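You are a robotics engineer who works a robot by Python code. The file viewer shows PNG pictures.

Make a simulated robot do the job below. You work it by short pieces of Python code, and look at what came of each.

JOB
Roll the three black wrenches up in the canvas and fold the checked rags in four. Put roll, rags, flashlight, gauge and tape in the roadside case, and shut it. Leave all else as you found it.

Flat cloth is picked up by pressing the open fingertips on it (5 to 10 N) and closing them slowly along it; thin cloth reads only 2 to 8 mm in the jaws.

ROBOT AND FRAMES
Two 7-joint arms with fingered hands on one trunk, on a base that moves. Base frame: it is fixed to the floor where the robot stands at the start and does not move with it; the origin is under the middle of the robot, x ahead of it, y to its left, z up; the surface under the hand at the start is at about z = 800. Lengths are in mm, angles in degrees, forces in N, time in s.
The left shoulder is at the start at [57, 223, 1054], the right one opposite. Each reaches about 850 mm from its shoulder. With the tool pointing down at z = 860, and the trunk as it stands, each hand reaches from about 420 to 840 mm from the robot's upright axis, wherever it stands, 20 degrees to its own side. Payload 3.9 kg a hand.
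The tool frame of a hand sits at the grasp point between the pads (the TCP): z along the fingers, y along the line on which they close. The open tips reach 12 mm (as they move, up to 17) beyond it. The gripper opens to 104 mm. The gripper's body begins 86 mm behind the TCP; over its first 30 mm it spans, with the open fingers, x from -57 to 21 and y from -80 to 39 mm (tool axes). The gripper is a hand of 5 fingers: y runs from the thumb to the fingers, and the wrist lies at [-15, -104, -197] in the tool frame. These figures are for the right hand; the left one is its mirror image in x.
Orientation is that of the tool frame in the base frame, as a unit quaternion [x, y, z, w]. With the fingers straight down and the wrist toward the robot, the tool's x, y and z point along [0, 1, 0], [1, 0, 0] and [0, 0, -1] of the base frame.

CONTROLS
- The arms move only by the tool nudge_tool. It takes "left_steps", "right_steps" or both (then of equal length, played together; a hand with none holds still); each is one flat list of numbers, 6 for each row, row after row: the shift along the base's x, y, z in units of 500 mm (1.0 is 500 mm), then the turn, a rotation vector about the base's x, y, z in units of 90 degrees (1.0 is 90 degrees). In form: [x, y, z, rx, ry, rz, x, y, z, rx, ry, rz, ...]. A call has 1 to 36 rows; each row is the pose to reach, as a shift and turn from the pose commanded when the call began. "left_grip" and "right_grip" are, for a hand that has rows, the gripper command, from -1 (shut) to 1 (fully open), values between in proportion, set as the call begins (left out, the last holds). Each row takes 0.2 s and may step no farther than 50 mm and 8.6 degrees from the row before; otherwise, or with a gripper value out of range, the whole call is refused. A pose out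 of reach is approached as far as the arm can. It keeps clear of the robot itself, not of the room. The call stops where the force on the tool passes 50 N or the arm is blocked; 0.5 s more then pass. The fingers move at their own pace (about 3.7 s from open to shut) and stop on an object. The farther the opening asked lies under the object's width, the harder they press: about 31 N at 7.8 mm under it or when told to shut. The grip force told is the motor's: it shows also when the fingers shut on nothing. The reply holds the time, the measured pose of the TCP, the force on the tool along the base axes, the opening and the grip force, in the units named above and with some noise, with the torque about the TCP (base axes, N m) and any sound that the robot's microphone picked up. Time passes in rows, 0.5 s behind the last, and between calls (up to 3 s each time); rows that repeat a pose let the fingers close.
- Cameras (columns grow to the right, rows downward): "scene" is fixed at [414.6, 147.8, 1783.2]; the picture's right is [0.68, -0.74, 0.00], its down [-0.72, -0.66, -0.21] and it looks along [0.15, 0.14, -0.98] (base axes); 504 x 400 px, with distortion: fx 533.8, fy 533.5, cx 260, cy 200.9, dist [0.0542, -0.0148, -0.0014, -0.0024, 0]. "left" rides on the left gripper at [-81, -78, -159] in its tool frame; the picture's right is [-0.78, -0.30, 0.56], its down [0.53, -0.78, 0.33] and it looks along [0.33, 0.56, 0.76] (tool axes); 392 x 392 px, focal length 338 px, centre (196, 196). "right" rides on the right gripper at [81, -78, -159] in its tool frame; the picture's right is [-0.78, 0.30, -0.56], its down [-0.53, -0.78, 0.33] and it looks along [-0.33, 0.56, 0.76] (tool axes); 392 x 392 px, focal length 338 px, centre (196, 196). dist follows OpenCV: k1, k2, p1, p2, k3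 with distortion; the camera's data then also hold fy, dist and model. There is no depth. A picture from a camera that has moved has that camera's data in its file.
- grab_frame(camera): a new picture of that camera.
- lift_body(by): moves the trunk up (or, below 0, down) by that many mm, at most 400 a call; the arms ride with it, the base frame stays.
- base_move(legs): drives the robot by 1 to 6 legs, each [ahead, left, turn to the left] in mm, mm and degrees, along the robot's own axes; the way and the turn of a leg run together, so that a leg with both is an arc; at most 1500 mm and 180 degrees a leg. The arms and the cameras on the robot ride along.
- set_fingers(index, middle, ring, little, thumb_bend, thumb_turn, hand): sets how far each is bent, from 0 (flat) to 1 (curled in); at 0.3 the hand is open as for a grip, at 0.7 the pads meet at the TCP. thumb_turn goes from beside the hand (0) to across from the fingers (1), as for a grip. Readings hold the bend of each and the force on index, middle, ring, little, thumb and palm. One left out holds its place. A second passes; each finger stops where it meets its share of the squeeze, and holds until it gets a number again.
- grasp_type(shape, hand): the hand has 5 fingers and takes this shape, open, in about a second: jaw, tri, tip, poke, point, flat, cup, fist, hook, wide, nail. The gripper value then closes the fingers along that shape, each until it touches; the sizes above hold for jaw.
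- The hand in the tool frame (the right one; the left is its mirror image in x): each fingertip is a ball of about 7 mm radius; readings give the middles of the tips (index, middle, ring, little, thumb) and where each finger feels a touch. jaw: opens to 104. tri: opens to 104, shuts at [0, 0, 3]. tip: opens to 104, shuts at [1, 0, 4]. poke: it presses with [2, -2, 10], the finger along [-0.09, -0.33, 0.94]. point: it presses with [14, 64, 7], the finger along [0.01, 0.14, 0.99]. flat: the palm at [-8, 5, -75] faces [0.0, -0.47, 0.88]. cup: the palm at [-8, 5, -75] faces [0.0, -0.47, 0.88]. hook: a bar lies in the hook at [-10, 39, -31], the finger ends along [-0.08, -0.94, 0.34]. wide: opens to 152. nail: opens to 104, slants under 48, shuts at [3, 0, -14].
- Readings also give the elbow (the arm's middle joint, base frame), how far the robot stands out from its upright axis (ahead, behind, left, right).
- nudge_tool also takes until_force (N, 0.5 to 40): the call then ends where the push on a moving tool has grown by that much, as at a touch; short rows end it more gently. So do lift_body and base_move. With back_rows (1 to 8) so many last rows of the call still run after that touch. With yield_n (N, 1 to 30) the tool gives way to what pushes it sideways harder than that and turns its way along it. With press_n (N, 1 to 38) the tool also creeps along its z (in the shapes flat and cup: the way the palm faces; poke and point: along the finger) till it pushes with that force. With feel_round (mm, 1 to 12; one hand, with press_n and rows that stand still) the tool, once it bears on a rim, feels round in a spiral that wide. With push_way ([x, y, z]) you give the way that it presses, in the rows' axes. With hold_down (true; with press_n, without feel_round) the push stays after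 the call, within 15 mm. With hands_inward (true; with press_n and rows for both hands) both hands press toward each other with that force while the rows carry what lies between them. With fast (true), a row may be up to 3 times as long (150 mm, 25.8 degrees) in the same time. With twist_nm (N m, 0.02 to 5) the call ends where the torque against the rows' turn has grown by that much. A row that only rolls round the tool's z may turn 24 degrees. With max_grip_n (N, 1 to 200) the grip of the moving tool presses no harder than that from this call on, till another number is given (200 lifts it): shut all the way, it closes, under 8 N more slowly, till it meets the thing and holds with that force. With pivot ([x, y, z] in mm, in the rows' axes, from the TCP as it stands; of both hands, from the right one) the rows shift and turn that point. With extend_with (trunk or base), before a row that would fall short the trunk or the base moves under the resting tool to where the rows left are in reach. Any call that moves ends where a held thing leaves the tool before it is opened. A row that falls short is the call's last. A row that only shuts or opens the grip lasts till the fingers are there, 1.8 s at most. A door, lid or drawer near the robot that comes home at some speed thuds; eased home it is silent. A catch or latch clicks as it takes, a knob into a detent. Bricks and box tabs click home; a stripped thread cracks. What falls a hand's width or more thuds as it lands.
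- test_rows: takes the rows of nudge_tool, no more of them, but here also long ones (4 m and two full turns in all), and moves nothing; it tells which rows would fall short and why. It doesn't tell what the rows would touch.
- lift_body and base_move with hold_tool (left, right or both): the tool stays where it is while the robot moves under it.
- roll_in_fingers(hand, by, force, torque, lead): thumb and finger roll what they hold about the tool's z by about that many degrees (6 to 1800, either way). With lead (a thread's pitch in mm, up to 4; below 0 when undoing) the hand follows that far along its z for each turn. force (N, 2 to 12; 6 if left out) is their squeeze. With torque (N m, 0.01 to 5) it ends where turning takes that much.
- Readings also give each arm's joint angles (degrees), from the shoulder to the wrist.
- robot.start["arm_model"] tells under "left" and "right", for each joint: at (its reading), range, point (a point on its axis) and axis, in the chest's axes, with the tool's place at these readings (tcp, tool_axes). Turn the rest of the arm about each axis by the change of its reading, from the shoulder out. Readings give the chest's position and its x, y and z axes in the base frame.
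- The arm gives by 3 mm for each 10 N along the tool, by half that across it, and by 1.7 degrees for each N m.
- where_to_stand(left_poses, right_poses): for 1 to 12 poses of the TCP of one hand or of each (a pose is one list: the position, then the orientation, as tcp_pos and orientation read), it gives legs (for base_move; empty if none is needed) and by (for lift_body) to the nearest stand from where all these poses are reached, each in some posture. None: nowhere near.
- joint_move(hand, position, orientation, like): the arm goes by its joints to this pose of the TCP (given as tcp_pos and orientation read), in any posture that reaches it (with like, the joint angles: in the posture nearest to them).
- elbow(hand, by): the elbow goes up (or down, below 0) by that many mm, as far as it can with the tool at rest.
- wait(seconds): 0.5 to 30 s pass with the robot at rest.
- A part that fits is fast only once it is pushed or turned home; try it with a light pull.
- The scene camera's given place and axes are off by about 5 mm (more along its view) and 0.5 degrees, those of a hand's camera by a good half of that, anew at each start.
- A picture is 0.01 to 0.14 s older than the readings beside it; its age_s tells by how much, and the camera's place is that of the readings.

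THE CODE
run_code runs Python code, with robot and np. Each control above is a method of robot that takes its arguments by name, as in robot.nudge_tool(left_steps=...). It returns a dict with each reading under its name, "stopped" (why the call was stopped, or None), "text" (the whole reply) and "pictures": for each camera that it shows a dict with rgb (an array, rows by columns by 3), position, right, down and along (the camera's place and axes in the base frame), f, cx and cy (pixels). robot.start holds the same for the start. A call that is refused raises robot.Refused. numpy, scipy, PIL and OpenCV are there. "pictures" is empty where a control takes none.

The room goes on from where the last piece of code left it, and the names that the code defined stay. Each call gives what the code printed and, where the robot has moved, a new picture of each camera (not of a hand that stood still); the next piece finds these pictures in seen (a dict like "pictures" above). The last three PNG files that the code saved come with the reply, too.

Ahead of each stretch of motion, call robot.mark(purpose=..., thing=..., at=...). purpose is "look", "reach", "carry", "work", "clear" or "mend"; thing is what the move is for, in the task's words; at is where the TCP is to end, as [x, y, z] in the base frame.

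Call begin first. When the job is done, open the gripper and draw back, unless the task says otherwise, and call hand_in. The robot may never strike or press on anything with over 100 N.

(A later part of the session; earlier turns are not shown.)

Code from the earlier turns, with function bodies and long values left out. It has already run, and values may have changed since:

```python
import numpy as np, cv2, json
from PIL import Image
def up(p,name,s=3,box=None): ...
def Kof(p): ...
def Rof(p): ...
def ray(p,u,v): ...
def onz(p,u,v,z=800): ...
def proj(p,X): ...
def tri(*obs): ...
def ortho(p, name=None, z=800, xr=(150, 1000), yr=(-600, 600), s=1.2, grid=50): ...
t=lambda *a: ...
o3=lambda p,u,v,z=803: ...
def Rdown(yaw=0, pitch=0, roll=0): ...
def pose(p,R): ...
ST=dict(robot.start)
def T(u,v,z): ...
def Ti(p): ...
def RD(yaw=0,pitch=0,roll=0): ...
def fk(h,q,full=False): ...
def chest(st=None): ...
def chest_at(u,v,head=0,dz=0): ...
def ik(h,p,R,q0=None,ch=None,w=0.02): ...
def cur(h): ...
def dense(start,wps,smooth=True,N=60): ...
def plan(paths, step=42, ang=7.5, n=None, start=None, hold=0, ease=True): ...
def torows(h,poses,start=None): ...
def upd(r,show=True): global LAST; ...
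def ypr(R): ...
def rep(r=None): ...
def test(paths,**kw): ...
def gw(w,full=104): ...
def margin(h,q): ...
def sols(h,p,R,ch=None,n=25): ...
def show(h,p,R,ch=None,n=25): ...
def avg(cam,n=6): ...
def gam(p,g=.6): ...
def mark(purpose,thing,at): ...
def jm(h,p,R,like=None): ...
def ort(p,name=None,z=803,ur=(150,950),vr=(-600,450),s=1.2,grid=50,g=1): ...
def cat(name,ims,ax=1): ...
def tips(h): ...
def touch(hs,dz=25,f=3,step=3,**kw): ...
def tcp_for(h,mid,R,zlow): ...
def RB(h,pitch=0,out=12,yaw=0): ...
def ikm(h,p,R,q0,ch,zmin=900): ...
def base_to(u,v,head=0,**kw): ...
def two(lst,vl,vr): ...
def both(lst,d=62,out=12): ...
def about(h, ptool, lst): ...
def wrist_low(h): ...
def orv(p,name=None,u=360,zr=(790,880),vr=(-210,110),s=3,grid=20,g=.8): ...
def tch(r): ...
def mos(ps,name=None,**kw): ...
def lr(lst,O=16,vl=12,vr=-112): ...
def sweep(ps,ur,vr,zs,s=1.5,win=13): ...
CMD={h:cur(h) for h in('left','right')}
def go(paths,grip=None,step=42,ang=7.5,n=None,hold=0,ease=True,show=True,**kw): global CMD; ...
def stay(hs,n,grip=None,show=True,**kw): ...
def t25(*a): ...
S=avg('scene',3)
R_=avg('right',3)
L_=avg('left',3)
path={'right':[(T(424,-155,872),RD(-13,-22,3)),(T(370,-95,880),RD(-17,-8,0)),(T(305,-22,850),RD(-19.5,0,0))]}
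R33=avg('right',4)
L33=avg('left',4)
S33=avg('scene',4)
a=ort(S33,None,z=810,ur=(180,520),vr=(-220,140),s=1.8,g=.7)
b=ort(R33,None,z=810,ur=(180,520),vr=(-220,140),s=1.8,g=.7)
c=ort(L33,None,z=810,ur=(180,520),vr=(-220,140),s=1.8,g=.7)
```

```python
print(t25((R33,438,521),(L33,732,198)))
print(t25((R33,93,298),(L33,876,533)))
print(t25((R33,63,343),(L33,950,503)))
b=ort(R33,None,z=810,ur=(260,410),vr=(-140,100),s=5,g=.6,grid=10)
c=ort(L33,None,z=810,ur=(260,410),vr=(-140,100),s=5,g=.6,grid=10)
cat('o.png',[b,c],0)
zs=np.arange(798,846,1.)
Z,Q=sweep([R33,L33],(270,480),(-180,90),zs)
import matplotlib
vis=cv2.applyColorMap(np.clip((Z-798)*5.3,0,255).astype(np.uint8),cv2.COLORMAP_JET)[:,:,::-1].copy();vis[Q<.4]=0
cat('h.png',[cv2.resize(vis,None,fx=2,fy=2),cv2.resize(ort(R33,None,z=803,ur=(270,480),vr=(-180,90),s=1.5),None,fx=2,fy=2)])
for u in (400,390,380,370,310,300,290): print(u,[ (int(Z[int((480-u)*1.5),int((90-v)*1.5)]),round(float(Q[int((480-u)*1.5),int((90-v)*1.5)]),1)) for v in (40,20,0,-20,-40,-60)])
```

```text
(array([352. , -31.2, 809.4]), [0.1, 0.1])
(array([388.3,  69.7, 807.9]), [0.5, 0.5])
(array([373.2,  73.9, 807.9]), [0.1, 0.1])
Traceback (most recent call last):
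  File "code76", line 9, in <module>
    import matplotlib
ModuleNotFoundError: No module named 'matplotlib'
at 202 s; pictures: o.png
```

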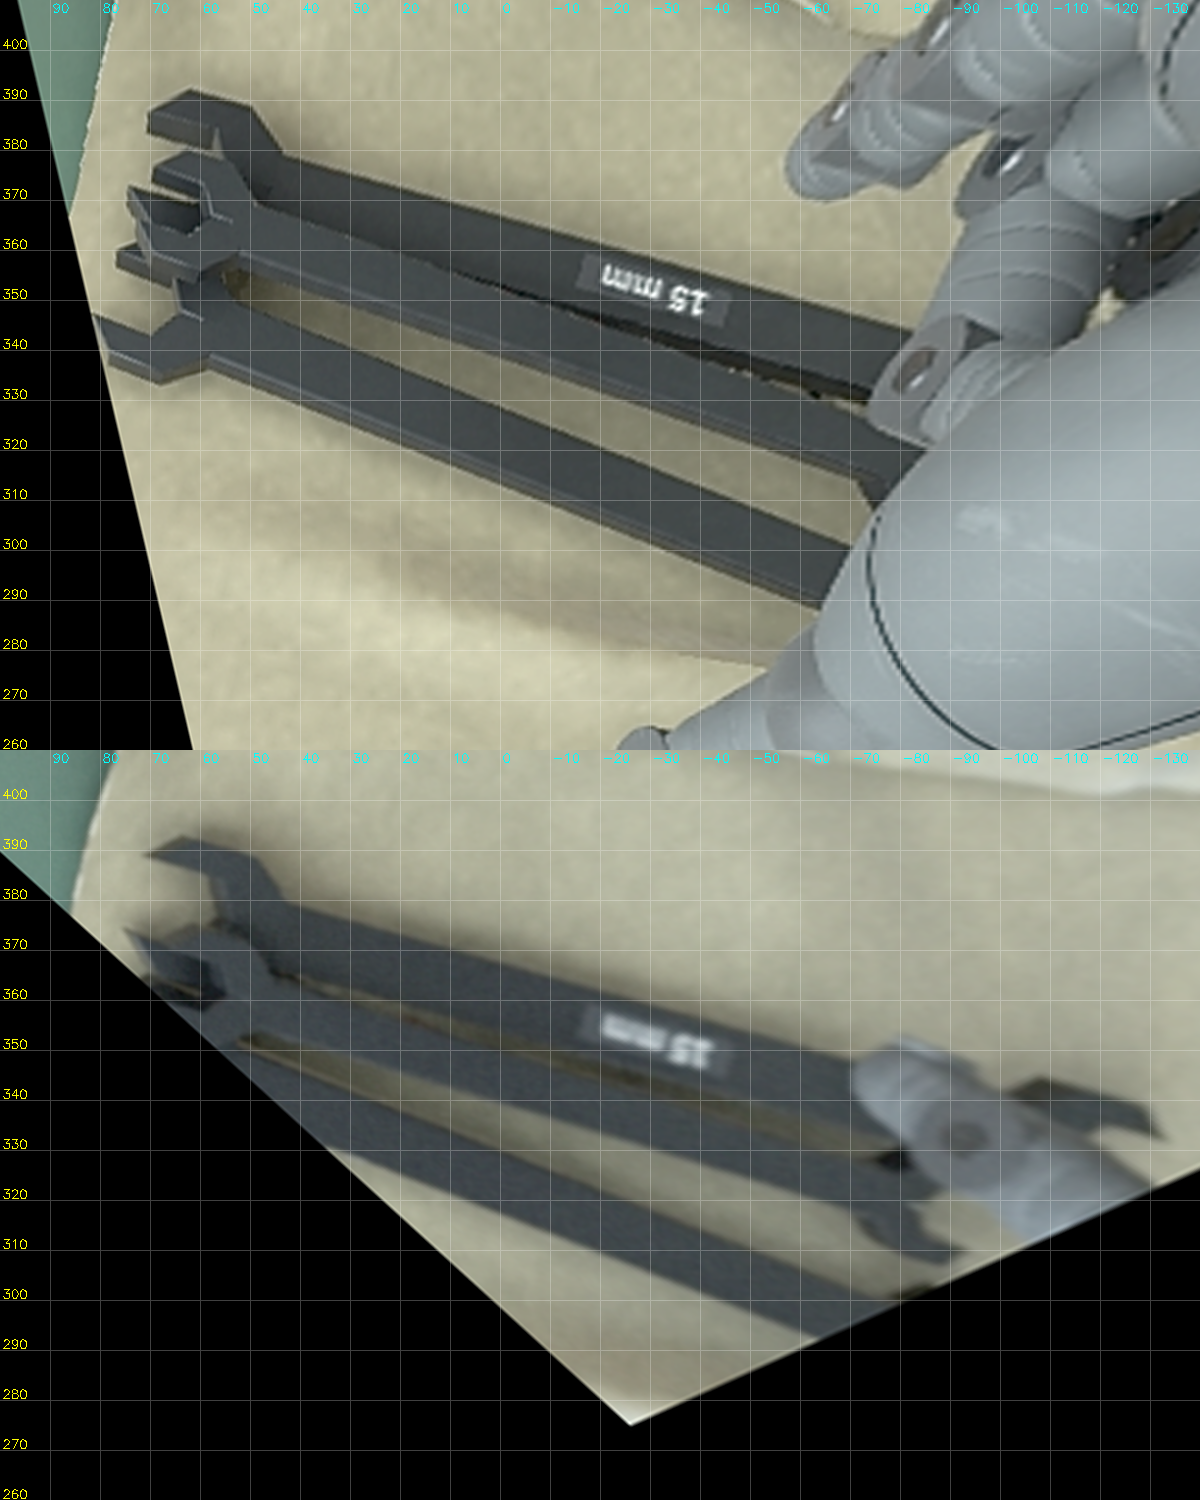

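```python
for u in (400,390,380,370,310,300,290,280): print(u,[ (int(Z[int((480-u)*1.5),int((90-v)*1.5)]),round(float(Q[int((480-u)*1.5),int((90-v)*1.5)]),1)) for v in (40,20,0,-20,-40,-60)])
Rw=RD(-21,0,0)
mark('reach','black wrench',T(313,-11,796))
r=go({'right':[(T(313,-12,826),Rw)]},grip={'right':gw(19)},n=12,hold=1)
print(tips('right'),ST['right_fingertips'])
R34=avg('right',3);L34=avg('left',3)
up(gam(R34,.7),'r.png',2.5);up(gam(L34,.7),'l.png',2.5)
```

```text
400 [(805, 0.8), (808, 0.8), (808, 0.7), (809, 0.8), (809, 0.7), (811, 0.5)]
390 [(805, 0.7), (805, 0.8), (807, 0.8), (808, 0.7), (808, 0.7), (804, 0.5)]
380 [(808, 0.9), (807, 0.6), (802, 0.8), (805, 0.9), (805, 0.8), (798, 0.5)]
370 [(810, 0.6), (808, 0.8), (808, 0.7), (808, 0.6), (805, 0.6), (801, 0.6)]
310 [(841, 0.1), (843, 0.4), (804, 0.8), (804, 1.0), (806, 0.8), (807, 0.9)]
300 [(798, 0.0), (798, 0.2), (814, 0.6), (804, 0.9), (804, 1.0), (804, 0.8)]
290 [(811, 0.0), (801, 0.1), (807, 0.5), (825, 0.2), (803, 0.9), (803, 0.6)]
280 [(838, 0.0), (823, 0.0), (824, 0.2), (824, 0.3), (814, 0.3), (798, 0.3)]
t 205.4 stopped: None
  L uvz [468.8  48.4 835.3] ypr [-100.1   -0.2   -4.2] F [-0.8, -0.1, -0.4] w 0.0 g 30.9 ff [0.0, 0.1, 0.0, 0.0, 0.0, 0.0]
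  R uvz [312.7 -13.1 825.5] ypr [-21.    0.2   0. ] F [0.0, 0.1, 0.0] w 19.1 g 0.2 ff [0.0, 0.1, 0.1, 0.1, 0.0, 0.0]
   ["right joints allow a turn about the tool's z of: [80.0, -80.0]"]
[[329.8 -16.2 839.8]
 [305.8 -20.3 873.5]
 [297.2 -33.9 880. ]
 [292.1 -44.3 886.9]
 [297.   -4.2 840.2]] [[3.3, 17.1, -14.3], [-9.2, -3.7, -48.0], [-24.9, -6.9, -54.5], [-36.5, -7.9, -61.4], [2.7, -17.8, -14.7]]
at 205 s; pictures: scene, right, r.png, l.png
```

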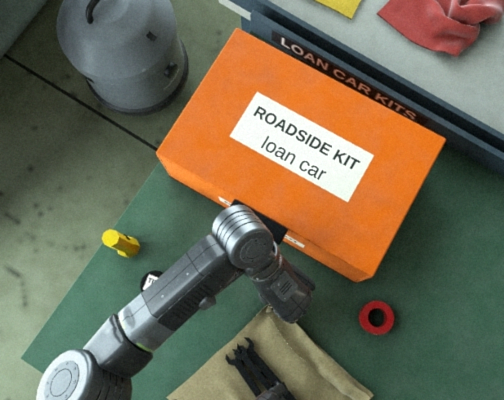

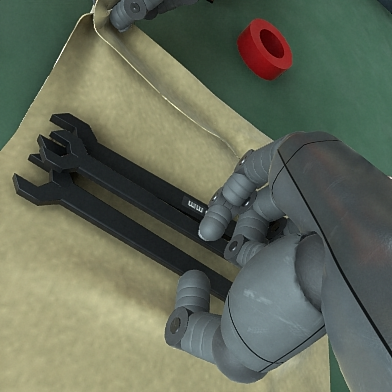

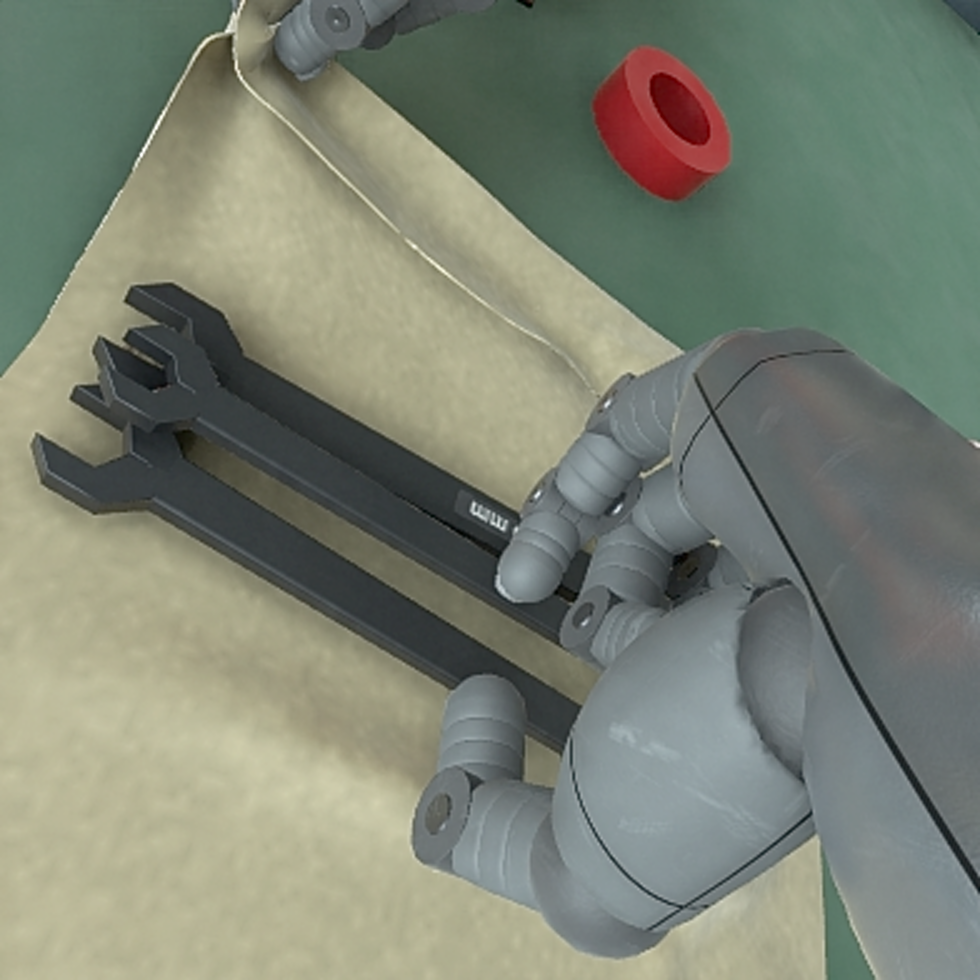

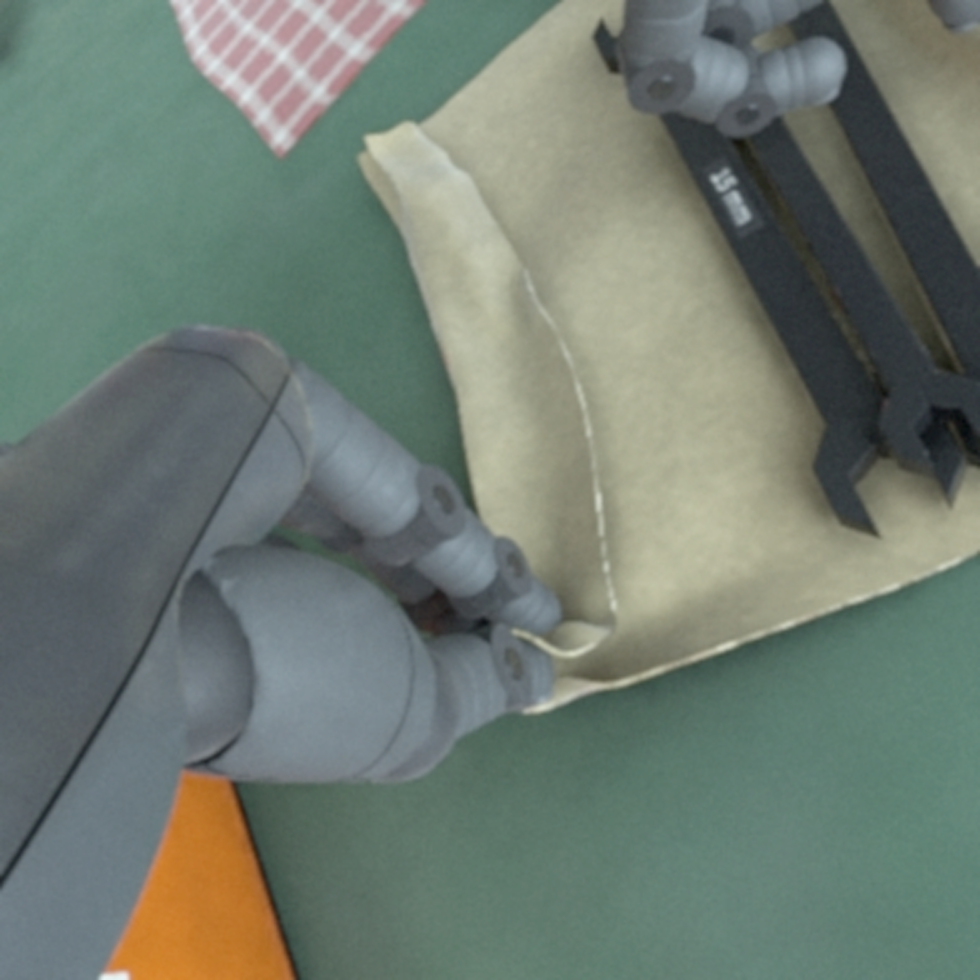

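```python
def over(p,pts,name,s=4,box=None,g=.7):
    im=cv2.resize(gam(p,g)['rgb'],None,fx=s,fy=s,interpolation=cv2.INTER_CUBIC)
    for q in pts:
        X=T(*q[:3]);x,y=proj(p,np.array([X]))[0];r=q[3] if len(q)>3 else 1
        rr=p['f']*r/np.linalg.norm(X-np.array(p['position']))*s
        cv2.circle(im,(int((x+.5)*s),int((y+.5)*s)),max(int(rr),2),(255,40,40),1)
    if box: im=im[box[1]*s:box[3]*s,box[0]*s:box[2]*s]
    if name: Image.fromarray(im).save(name)
    return im
t=tips('right');ey=np.array([np.cos(np.radians(21)),-np.sin(np.radians(21)),0]);ex=np.array([np.sin(np.radians(21)),np.cos(np.radians(21)),0])
e=t[0]-7.7*ey;e[2]=809.3
pts=[(*t[0],7),(*t[4],7)]+[tuple(e+k*ex) for k in(0,15,30,45)]+[tuple(e-12*ey+k*ex) for k in(0,15,30,45)]
a=over(R34,pts,None,5,(100,150,280,350));b=over(L34,pts,None,5,(212,0,392,200));cat('o.png',[a,b])
```

```text
at 205 s; pictures: o.png
```

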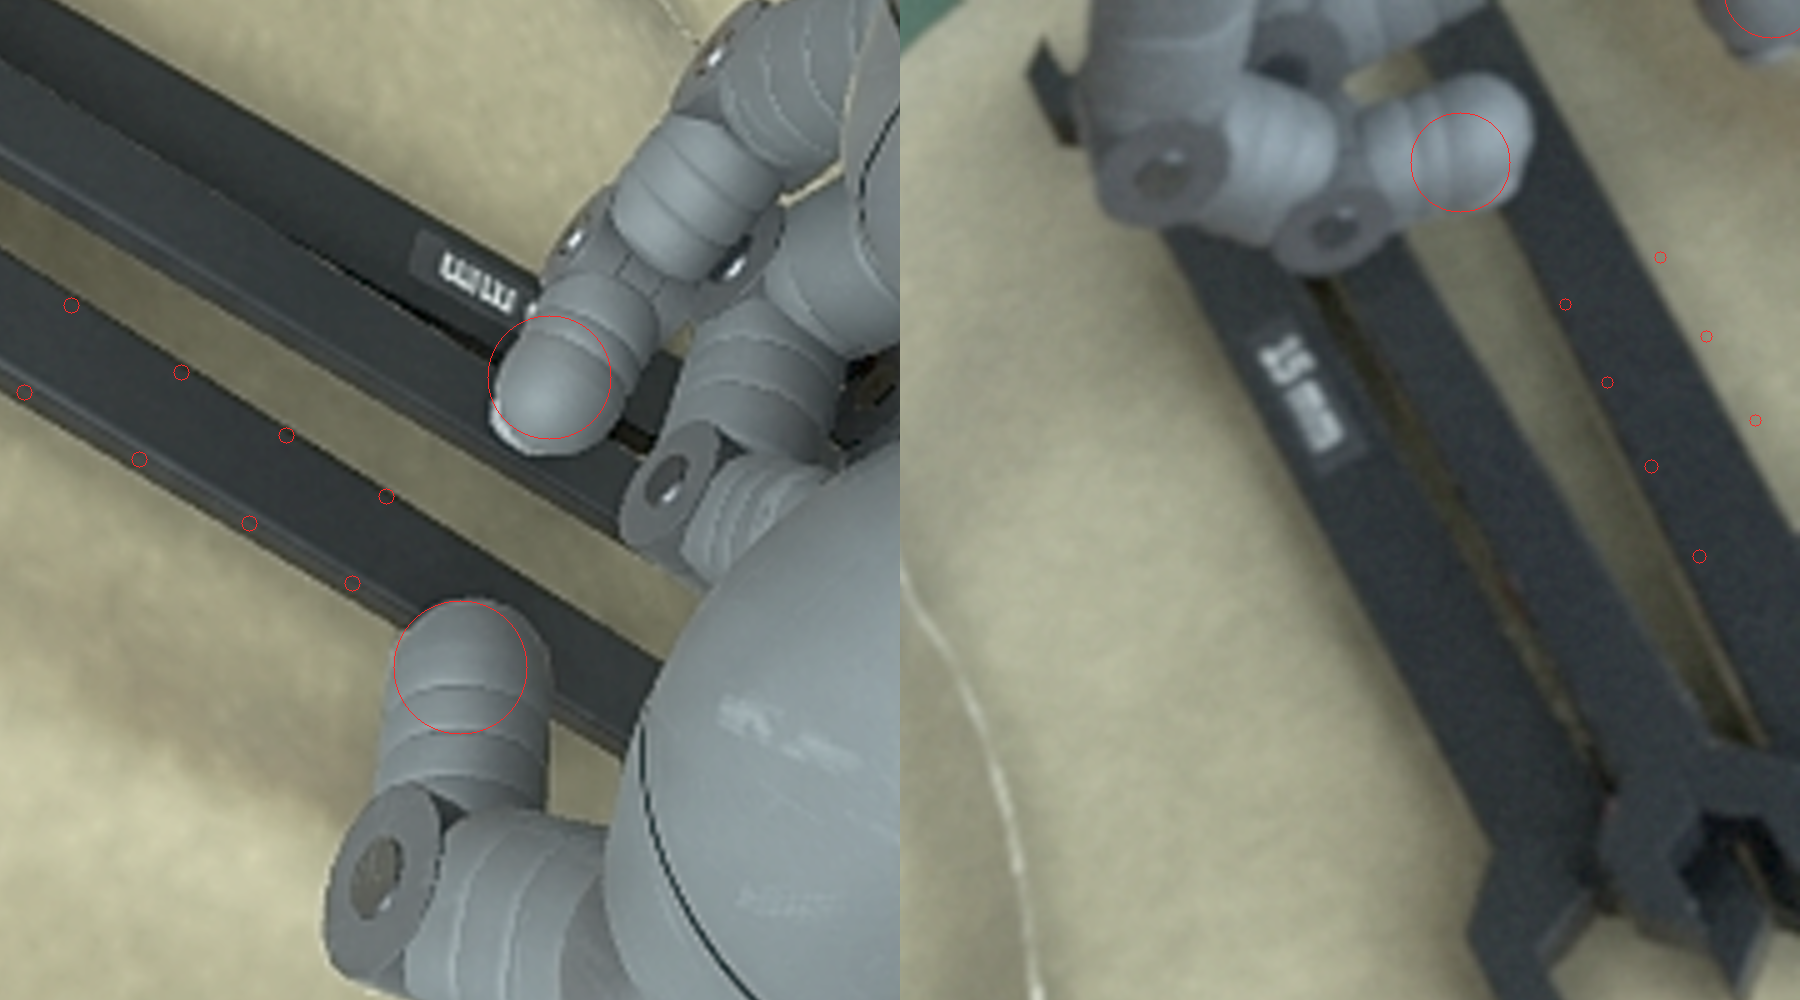

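```python
p,R=cur('right');pu=Ti(p)
tg=pu-0.5*ey
r=go({'right':[(T(tg[0],tg[1],806),Rw)]},show=False)
r=go({'right':[(T(tg[0],tg[1],795),Rw)]},step=2,until_force=2.5,ease=False)
print(tips('right')[[0,4]]);tch(r)
R35=avg('right',3);L35=avg('left',3)
up(gam(R35,.7),'r.png',2.5);up(gam(L35,.7),'l.png',2.5)
```

```text
t 207.5 stopped: stopped in row 4 (right hand): the force on the tool changed by as much as was asked; the commanded pose now lies on the row's line, as far along as the tool got
  L uvz [468.7  48.4 835.3] ypr [-100.1   -0.2   -4.2] F [-0.9, -0.3, -0.4] w 0.0 g 30.4 ff [0.0, 0.0, 0.0, 0.0, 0.0, 0.1]
  R uvz [312.8 -12.5 802.7] ypr [-21.    0.2   0. ] F [-0.5, 0.2, 1.5] w 18.9 g 0.0 ff [1.7, 0.0, 0.1, 0.1, 0.0, 0.1]
   ["right joints allow a turn about the tool's z of: [70.0, -80.0]", "stopped in row 4 (right hand): the force on the tool changed by as much as was asked; the commanded pose now lies on the row's line, as far along as the tool got"]
[[329.9 -15.6 817. ]
 [297.1  -3.6 817.4]]
['right_touch: [[3.6, 22.9, -8.8], -, -, -, -]']
at 208 s; pictures: scene, right, r.png, l.png
```

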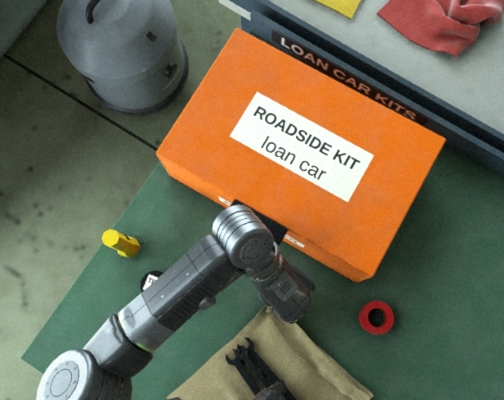

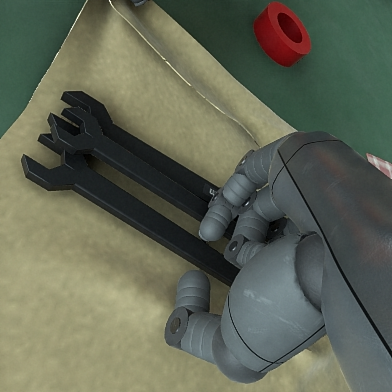

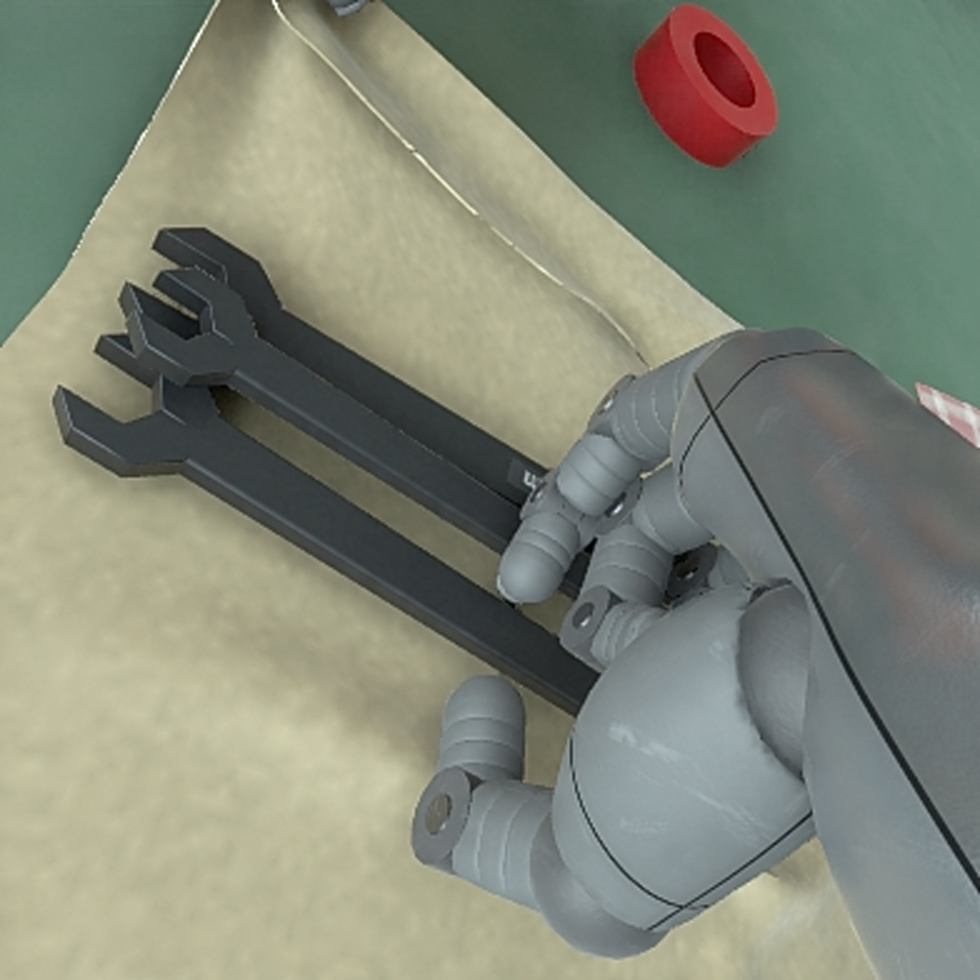

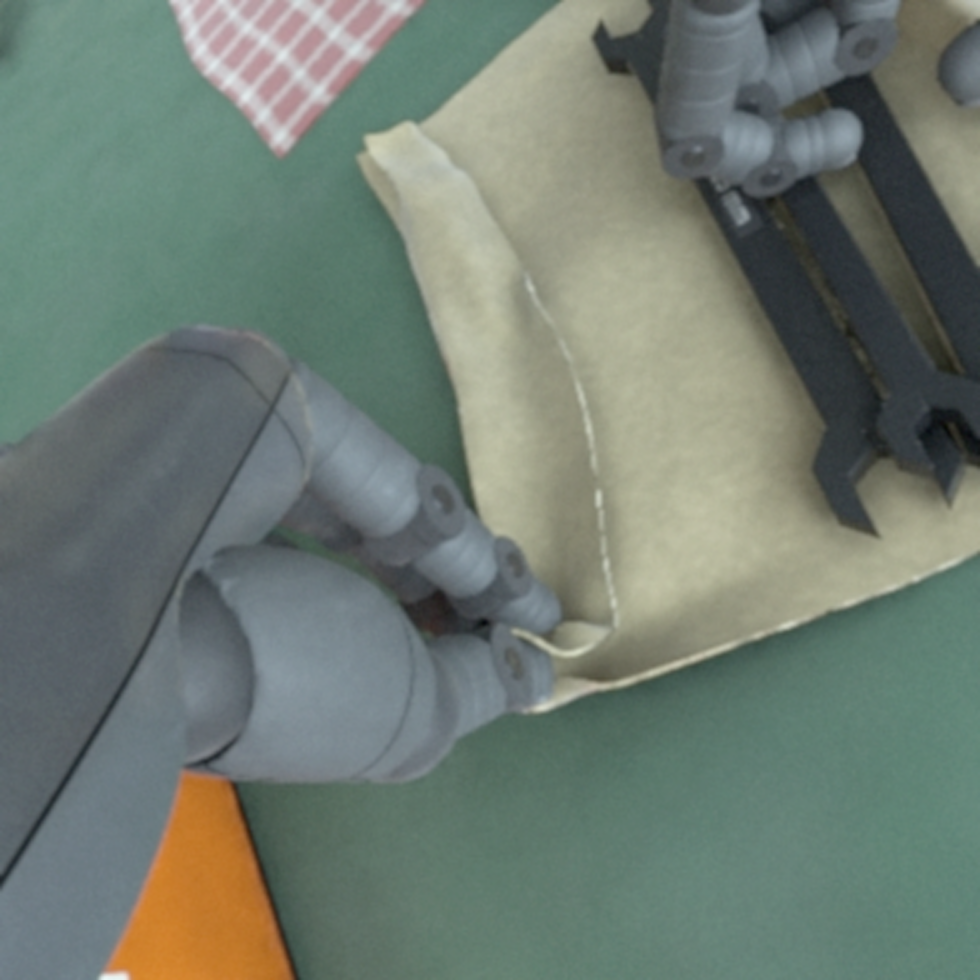

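```python
def rows(d,grip=None,show=True,**kw):
    # explicit rows {hand:[(pos,Rot)...]}
    a={}
    for h in d:
        if CMD.get(h) is None or np.linalg.norm(ST[h+'_ft_force'])<6.5: CMD[h]=cur(h)
        a[h+'_steps']=torows(h,d[h],CMD[h])
    for h,g in (grip or {}).items(): a[h+'_grip']=float(g)
    r=upd(robot.nudge_tool(**a,**kw),show)
    for h in d: CMD[h]=cur(h) if (r['stopped'] or 'press_n' in kw or 'yield_n' in kw) else d[h][-1]
    return r
pu=Ti(cur('right')[0]);ez=np.array([0,0,1.])
r=rows({'right':[(T(*(pu+a*ey+b*ez)),Rw) for a,b in[(-2.5,-2.4),(-6,-2.9),(-9.5,-3.2),(-12.5,-3.4),(-12.5,-3.4)]]})
print(tips('right')[[0,4]]);tch(r)
R36=avg('right',3);L36=avg('left',3)
up(gam(R36,.7),'r.png',2.5);up(gam(L36,.7),'l.png',2.5)
```

```text
t 208.7 stopped: None
  L uvz [468.6  48.3 835.4] ypr [-100.1   -0.2   -4.1] F [-0.7, -0.4, -0.4] w 0.0 g 31.3 ff [0.0, 0.0, 0.1, 0.1, 0.0, 0.0]
  R uvz [301.9  -8.6 801.1] ypr [-21.2   0.4   0.1] F [1.2, -0.6, 4.1] w 19.5 g 0.1 ff [3.9, 0.0, 0.0, 0.0, 0.0, 0.1]
   ["right joints allow a turn about the tool's z of: [70.0, -80.0]"]
[[319.  -11.7 815.5]
 [286.2   0.3 815.7]]
['right_touch: [[5.9, 12.9, -7.1], -, -, -, -]']
at 209 s; pictures: scene, right, r.png, l.png
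```

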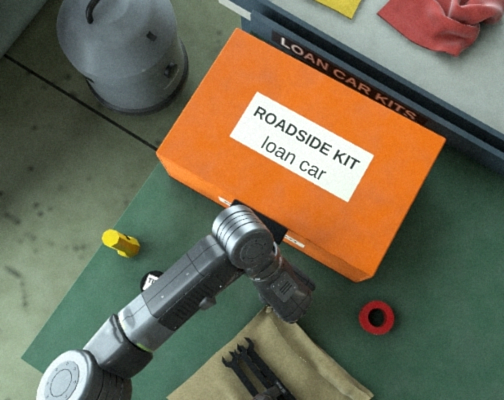

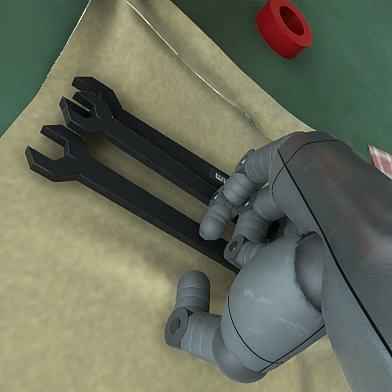

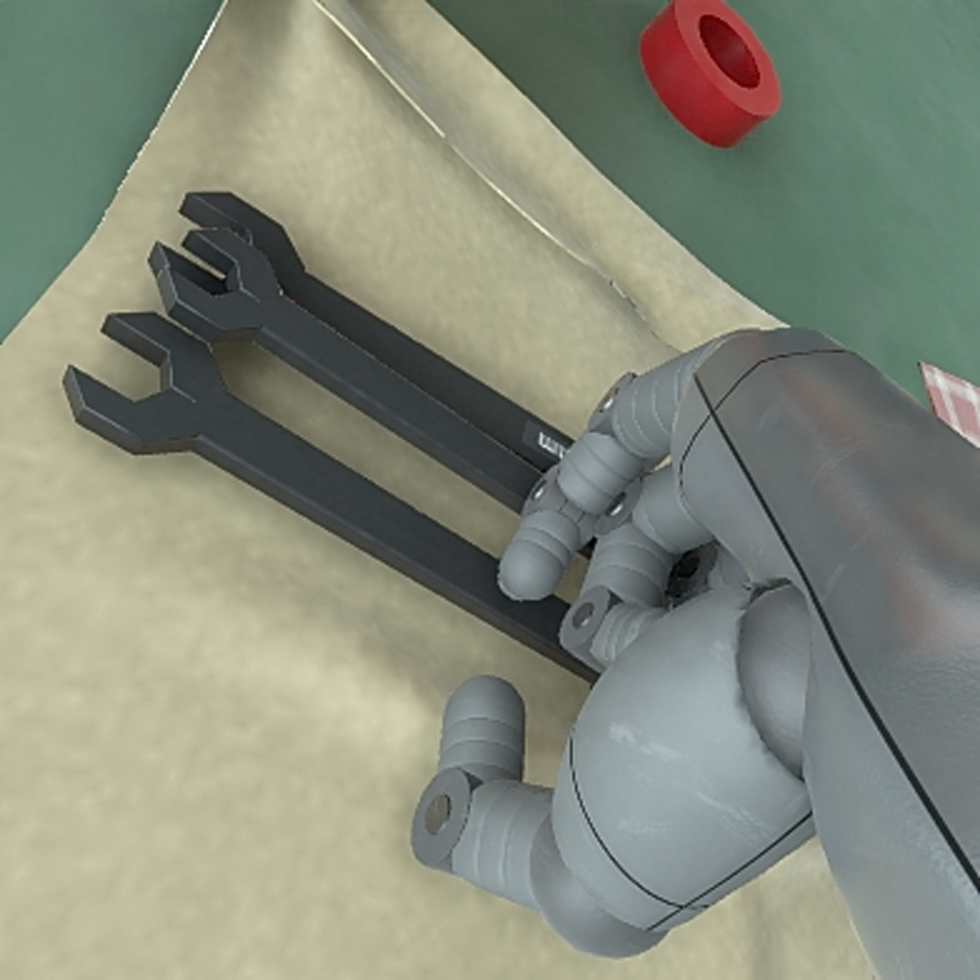

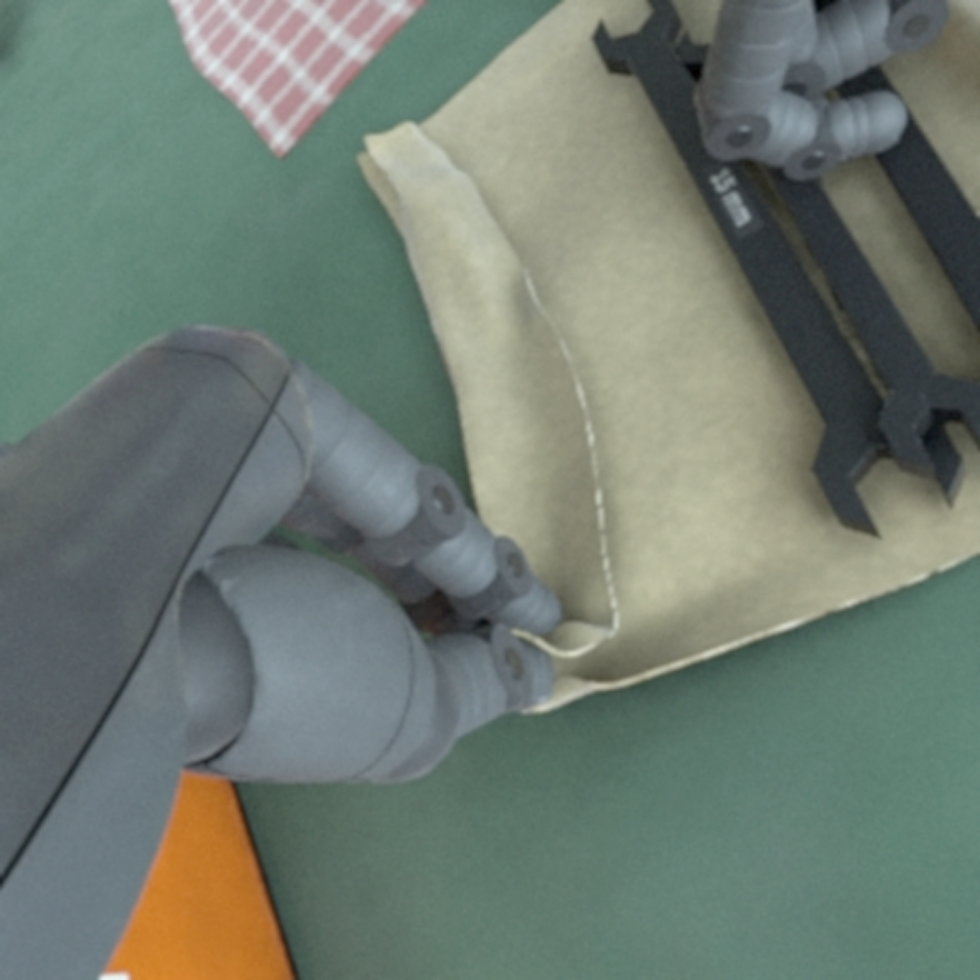

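```python
b=ort(R36,None,z=809,ur=(260,410),vr=(-140,100),s=5,g=.6,grid=10)
c=ort(L36,None,z=809,ur=(260,410),vr=(-140,100),s=5,g=.6,grid=10)
cat('o.png',[b,c],0)
```

```text
at 209 s; pictures: o.png
```

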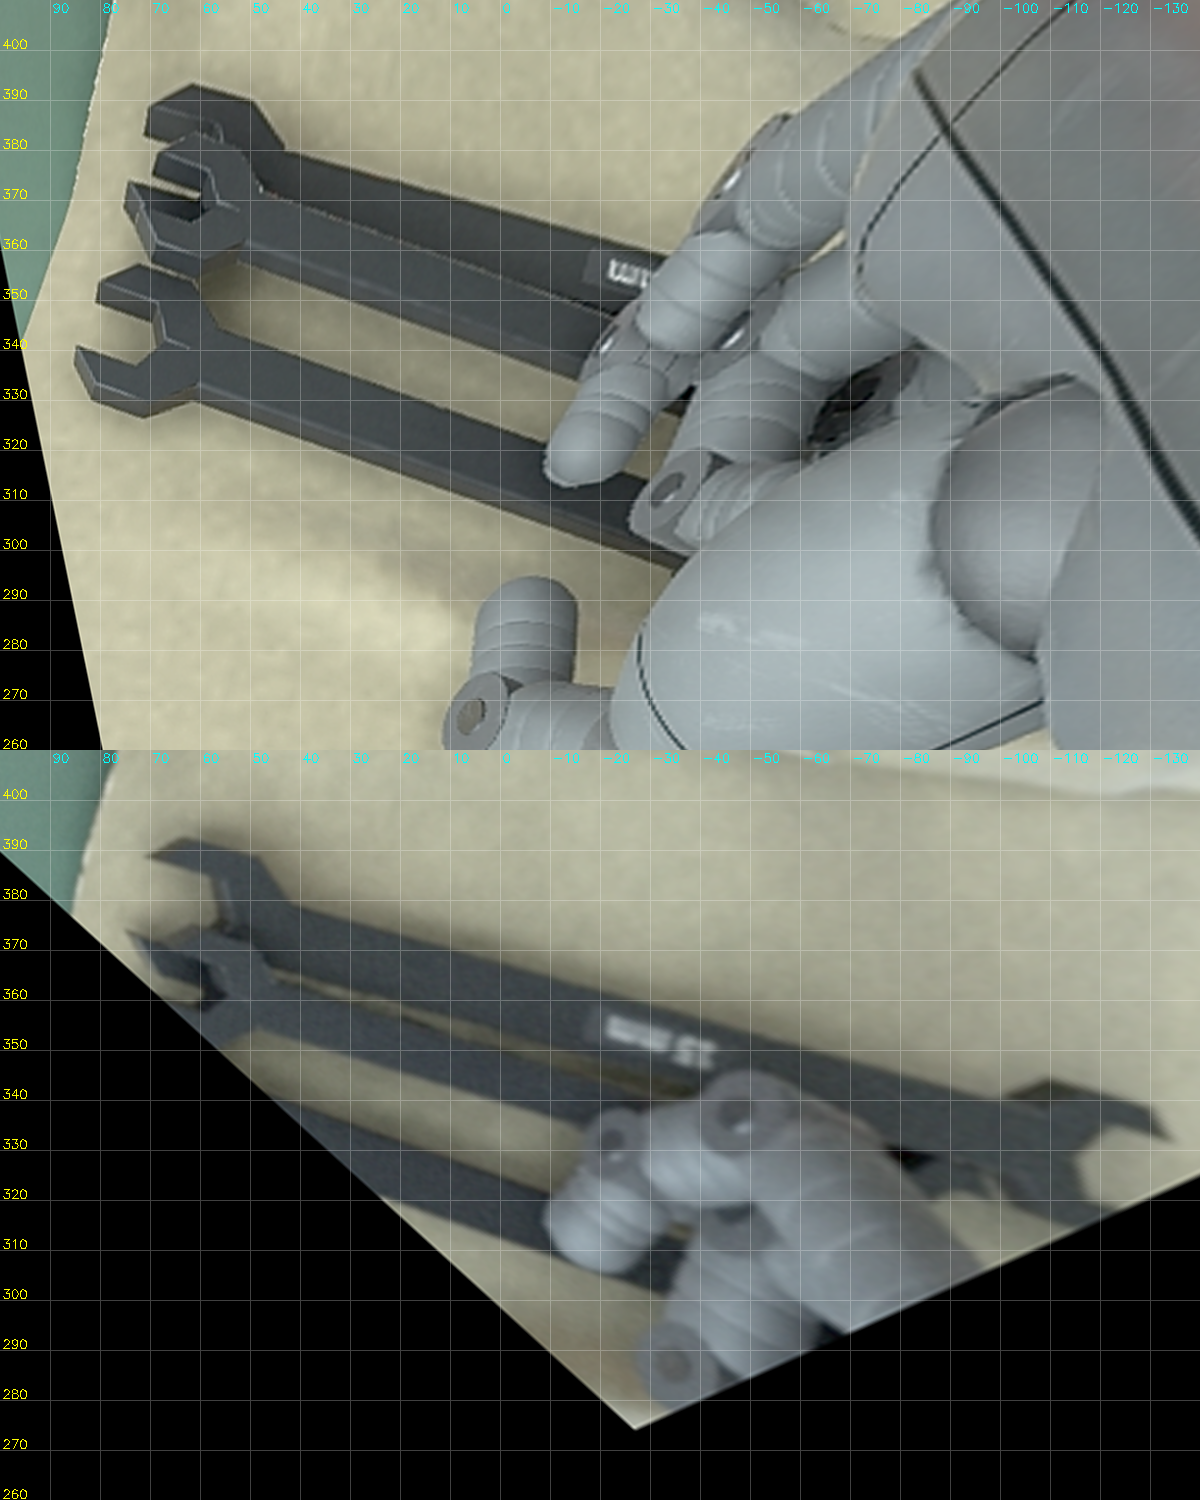

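```python
def rows(d,grip=None,show=True,keep=False,**kw):
    a={}
    for h in d:
        if not keep and (CMD.get(h) is None or np.linalg.norm(ST[h+'_ft_force'])<3): CMD[h]=cur(h)
        a[h+'_steps']=torows(h,d[h],CMD[h])
    for h,g in (grip or {}).items(): a[h+'_grip']=float(g)
    r=upd(robot.nudge_tool(**a,**kw),show)
    for h in d: CMD[h]=cur(h) if (r['stopped'] or 'press_n' in kw or 'yield_n' in kw) else d[h][-1]
    return r
pu=Ti(cur('right')[0]);print(pu,Ti(CMD['right'][0]))
Rw=RD(-19.5,0,0)
r=rows({'right':[(T(*(pu+a*ey+b*ez)),Rw) for a,b in[(0.5,2),(6,1.8),(6.5,0),(6.2,-2.2),(3,-3.2),(-1,-3.8),(-1,-4.5),(0,-5.8),(0,-5.8)]]},keep=True)
print(tips('right')[[0,4]]);tch(r)
R36=avg('right',3);L36=avg('left',3)
up(gam(R36,.7),'r.png',2.5);up(gam(L36,.7),'l.png',2.5)
```

```text
[301.9  -8.6 801.1] [301.1  -8.1 799.3]
t 210.6 stopped: None
  L uvz [468.3  48.2 835.4] ypr [-100.1   -0.2   -4.1] F [-0.6, -0.2, -0.6] w 0.0 g 31.0 ff [0.0, 0.0, 0.1, 0.1, 0.1, 0.1]
  R uvz [303.7  -9.1 800.3] ypr [-19.7   0.7   0.1] F [1.0, -0.9, 9.9] w 20.4 g 0.0 ff [10.5, 0.0, 0.0, 0.1, 0.0, 0.1]
   ["right joints allow a turn about the tool's z of: [70.0, -80.0]"]
[[320.7 -11.8 814.8]
 [287.6  -0.6 814.8]]
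['right_touch: [[0.6, 33.1, -12.4], -, -, -, -]']
at 211 s; pictures: scene, r.png, l.png
```

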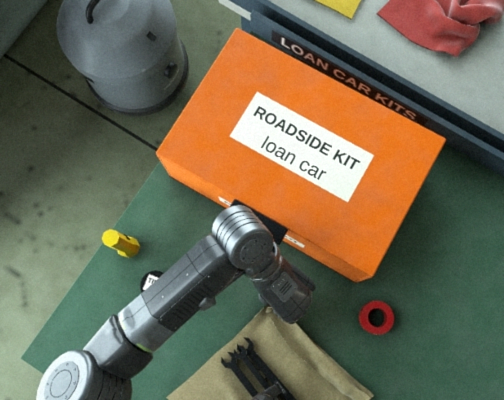

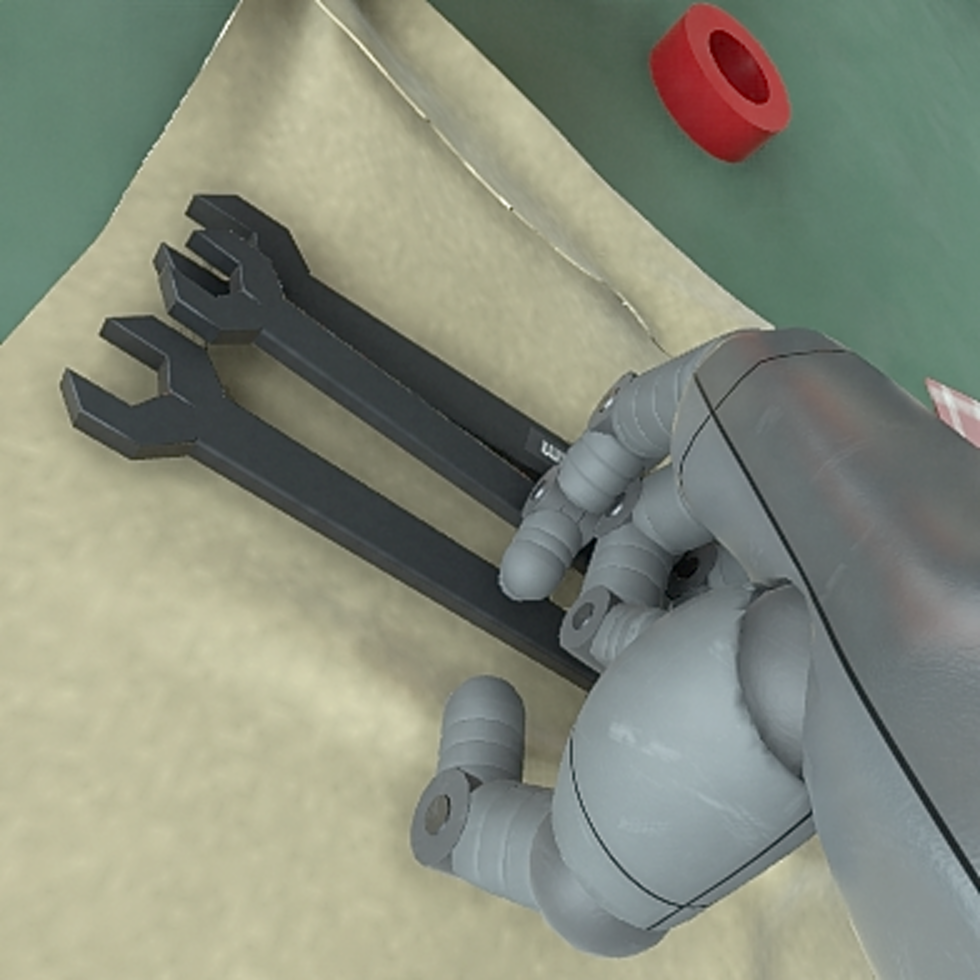

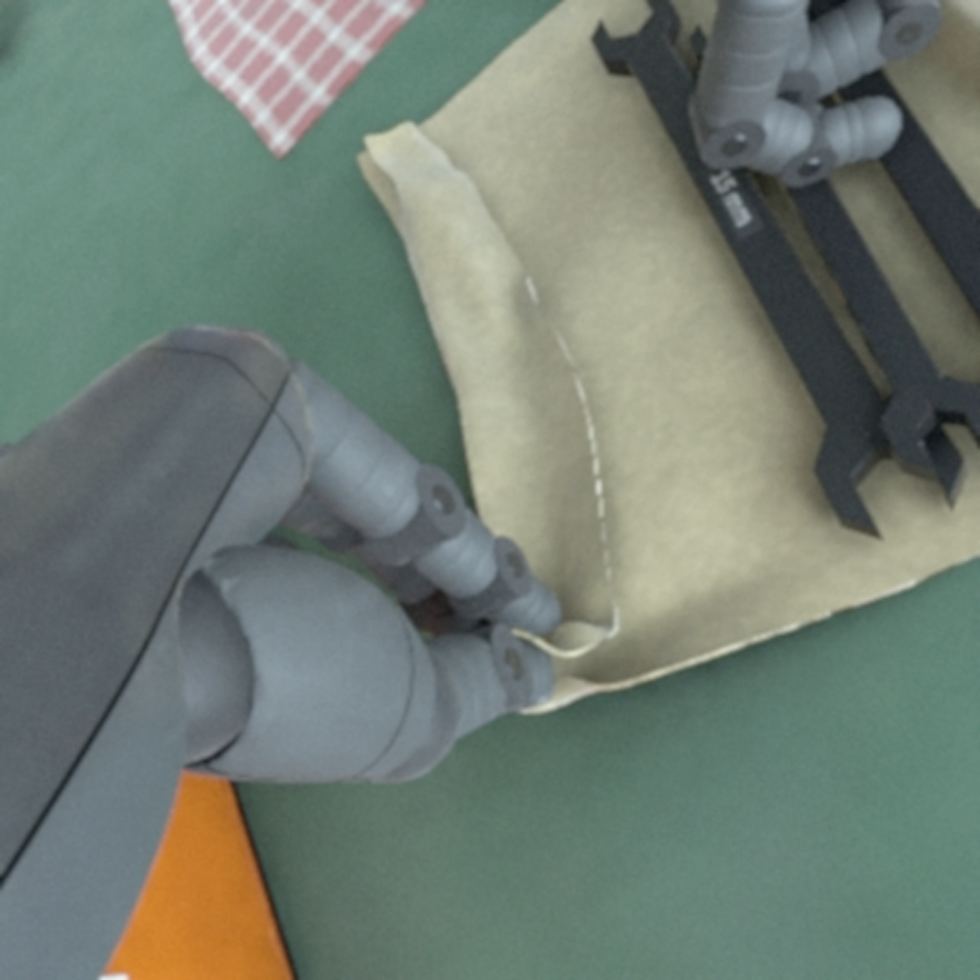

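```python
pu=Ti(cur('right')[0])
r=rows({'right':[(T(*(pu+a*ey+b*ez)),Rw) for a,b in[(0,-1.8),(3,-1.2),(5.5,-1),(5.5,6),(5,22),(4,32)]]},keep=True,show=False)
upd(robot.grasp_type(shape='tri',hand='right'),False)
R37=avg('right',3);L37=avg('left',3)
rep();print(tips('right'))
b=ort(R37,None,z=809,ur=(260,410),vr=(-140,100),s=5,g=.6,grid=10)
c=ort(L37,None,z=809,ur=(260,410),vr=(-140,100),s=5,g=.6,grid=10)
cat('o.png',[b,c],0)
```

```text
t 213.1 stopped: None
  L uvz [468.8  48.5 835.4] ypr [-100.1   -0.2   -4.1] F [-0.6, -0.1, -0.1] w 0.0 g 30.9 ff [0.0, 0.0, 0.1, 0.1, 0.0, 0.1]
  R uvz [306.7 -10.9 832.5] ypr [-19.6  -0.    0. ] F [-0.1, 0.1, -0.1] w 93.5 g 0.0 ff [0.1, 0.1, 0.1, 0.1, 0.1, 0.1]
[[362.7 -21.8 827.8]
 [353.1 -36.6 828.3]
 [291.8 -32.  887. ]
 [287.  -42.6 893.9]
 [253.6   8.9 830.2]]
at 215 s; pictures: scene, right, o.png
```

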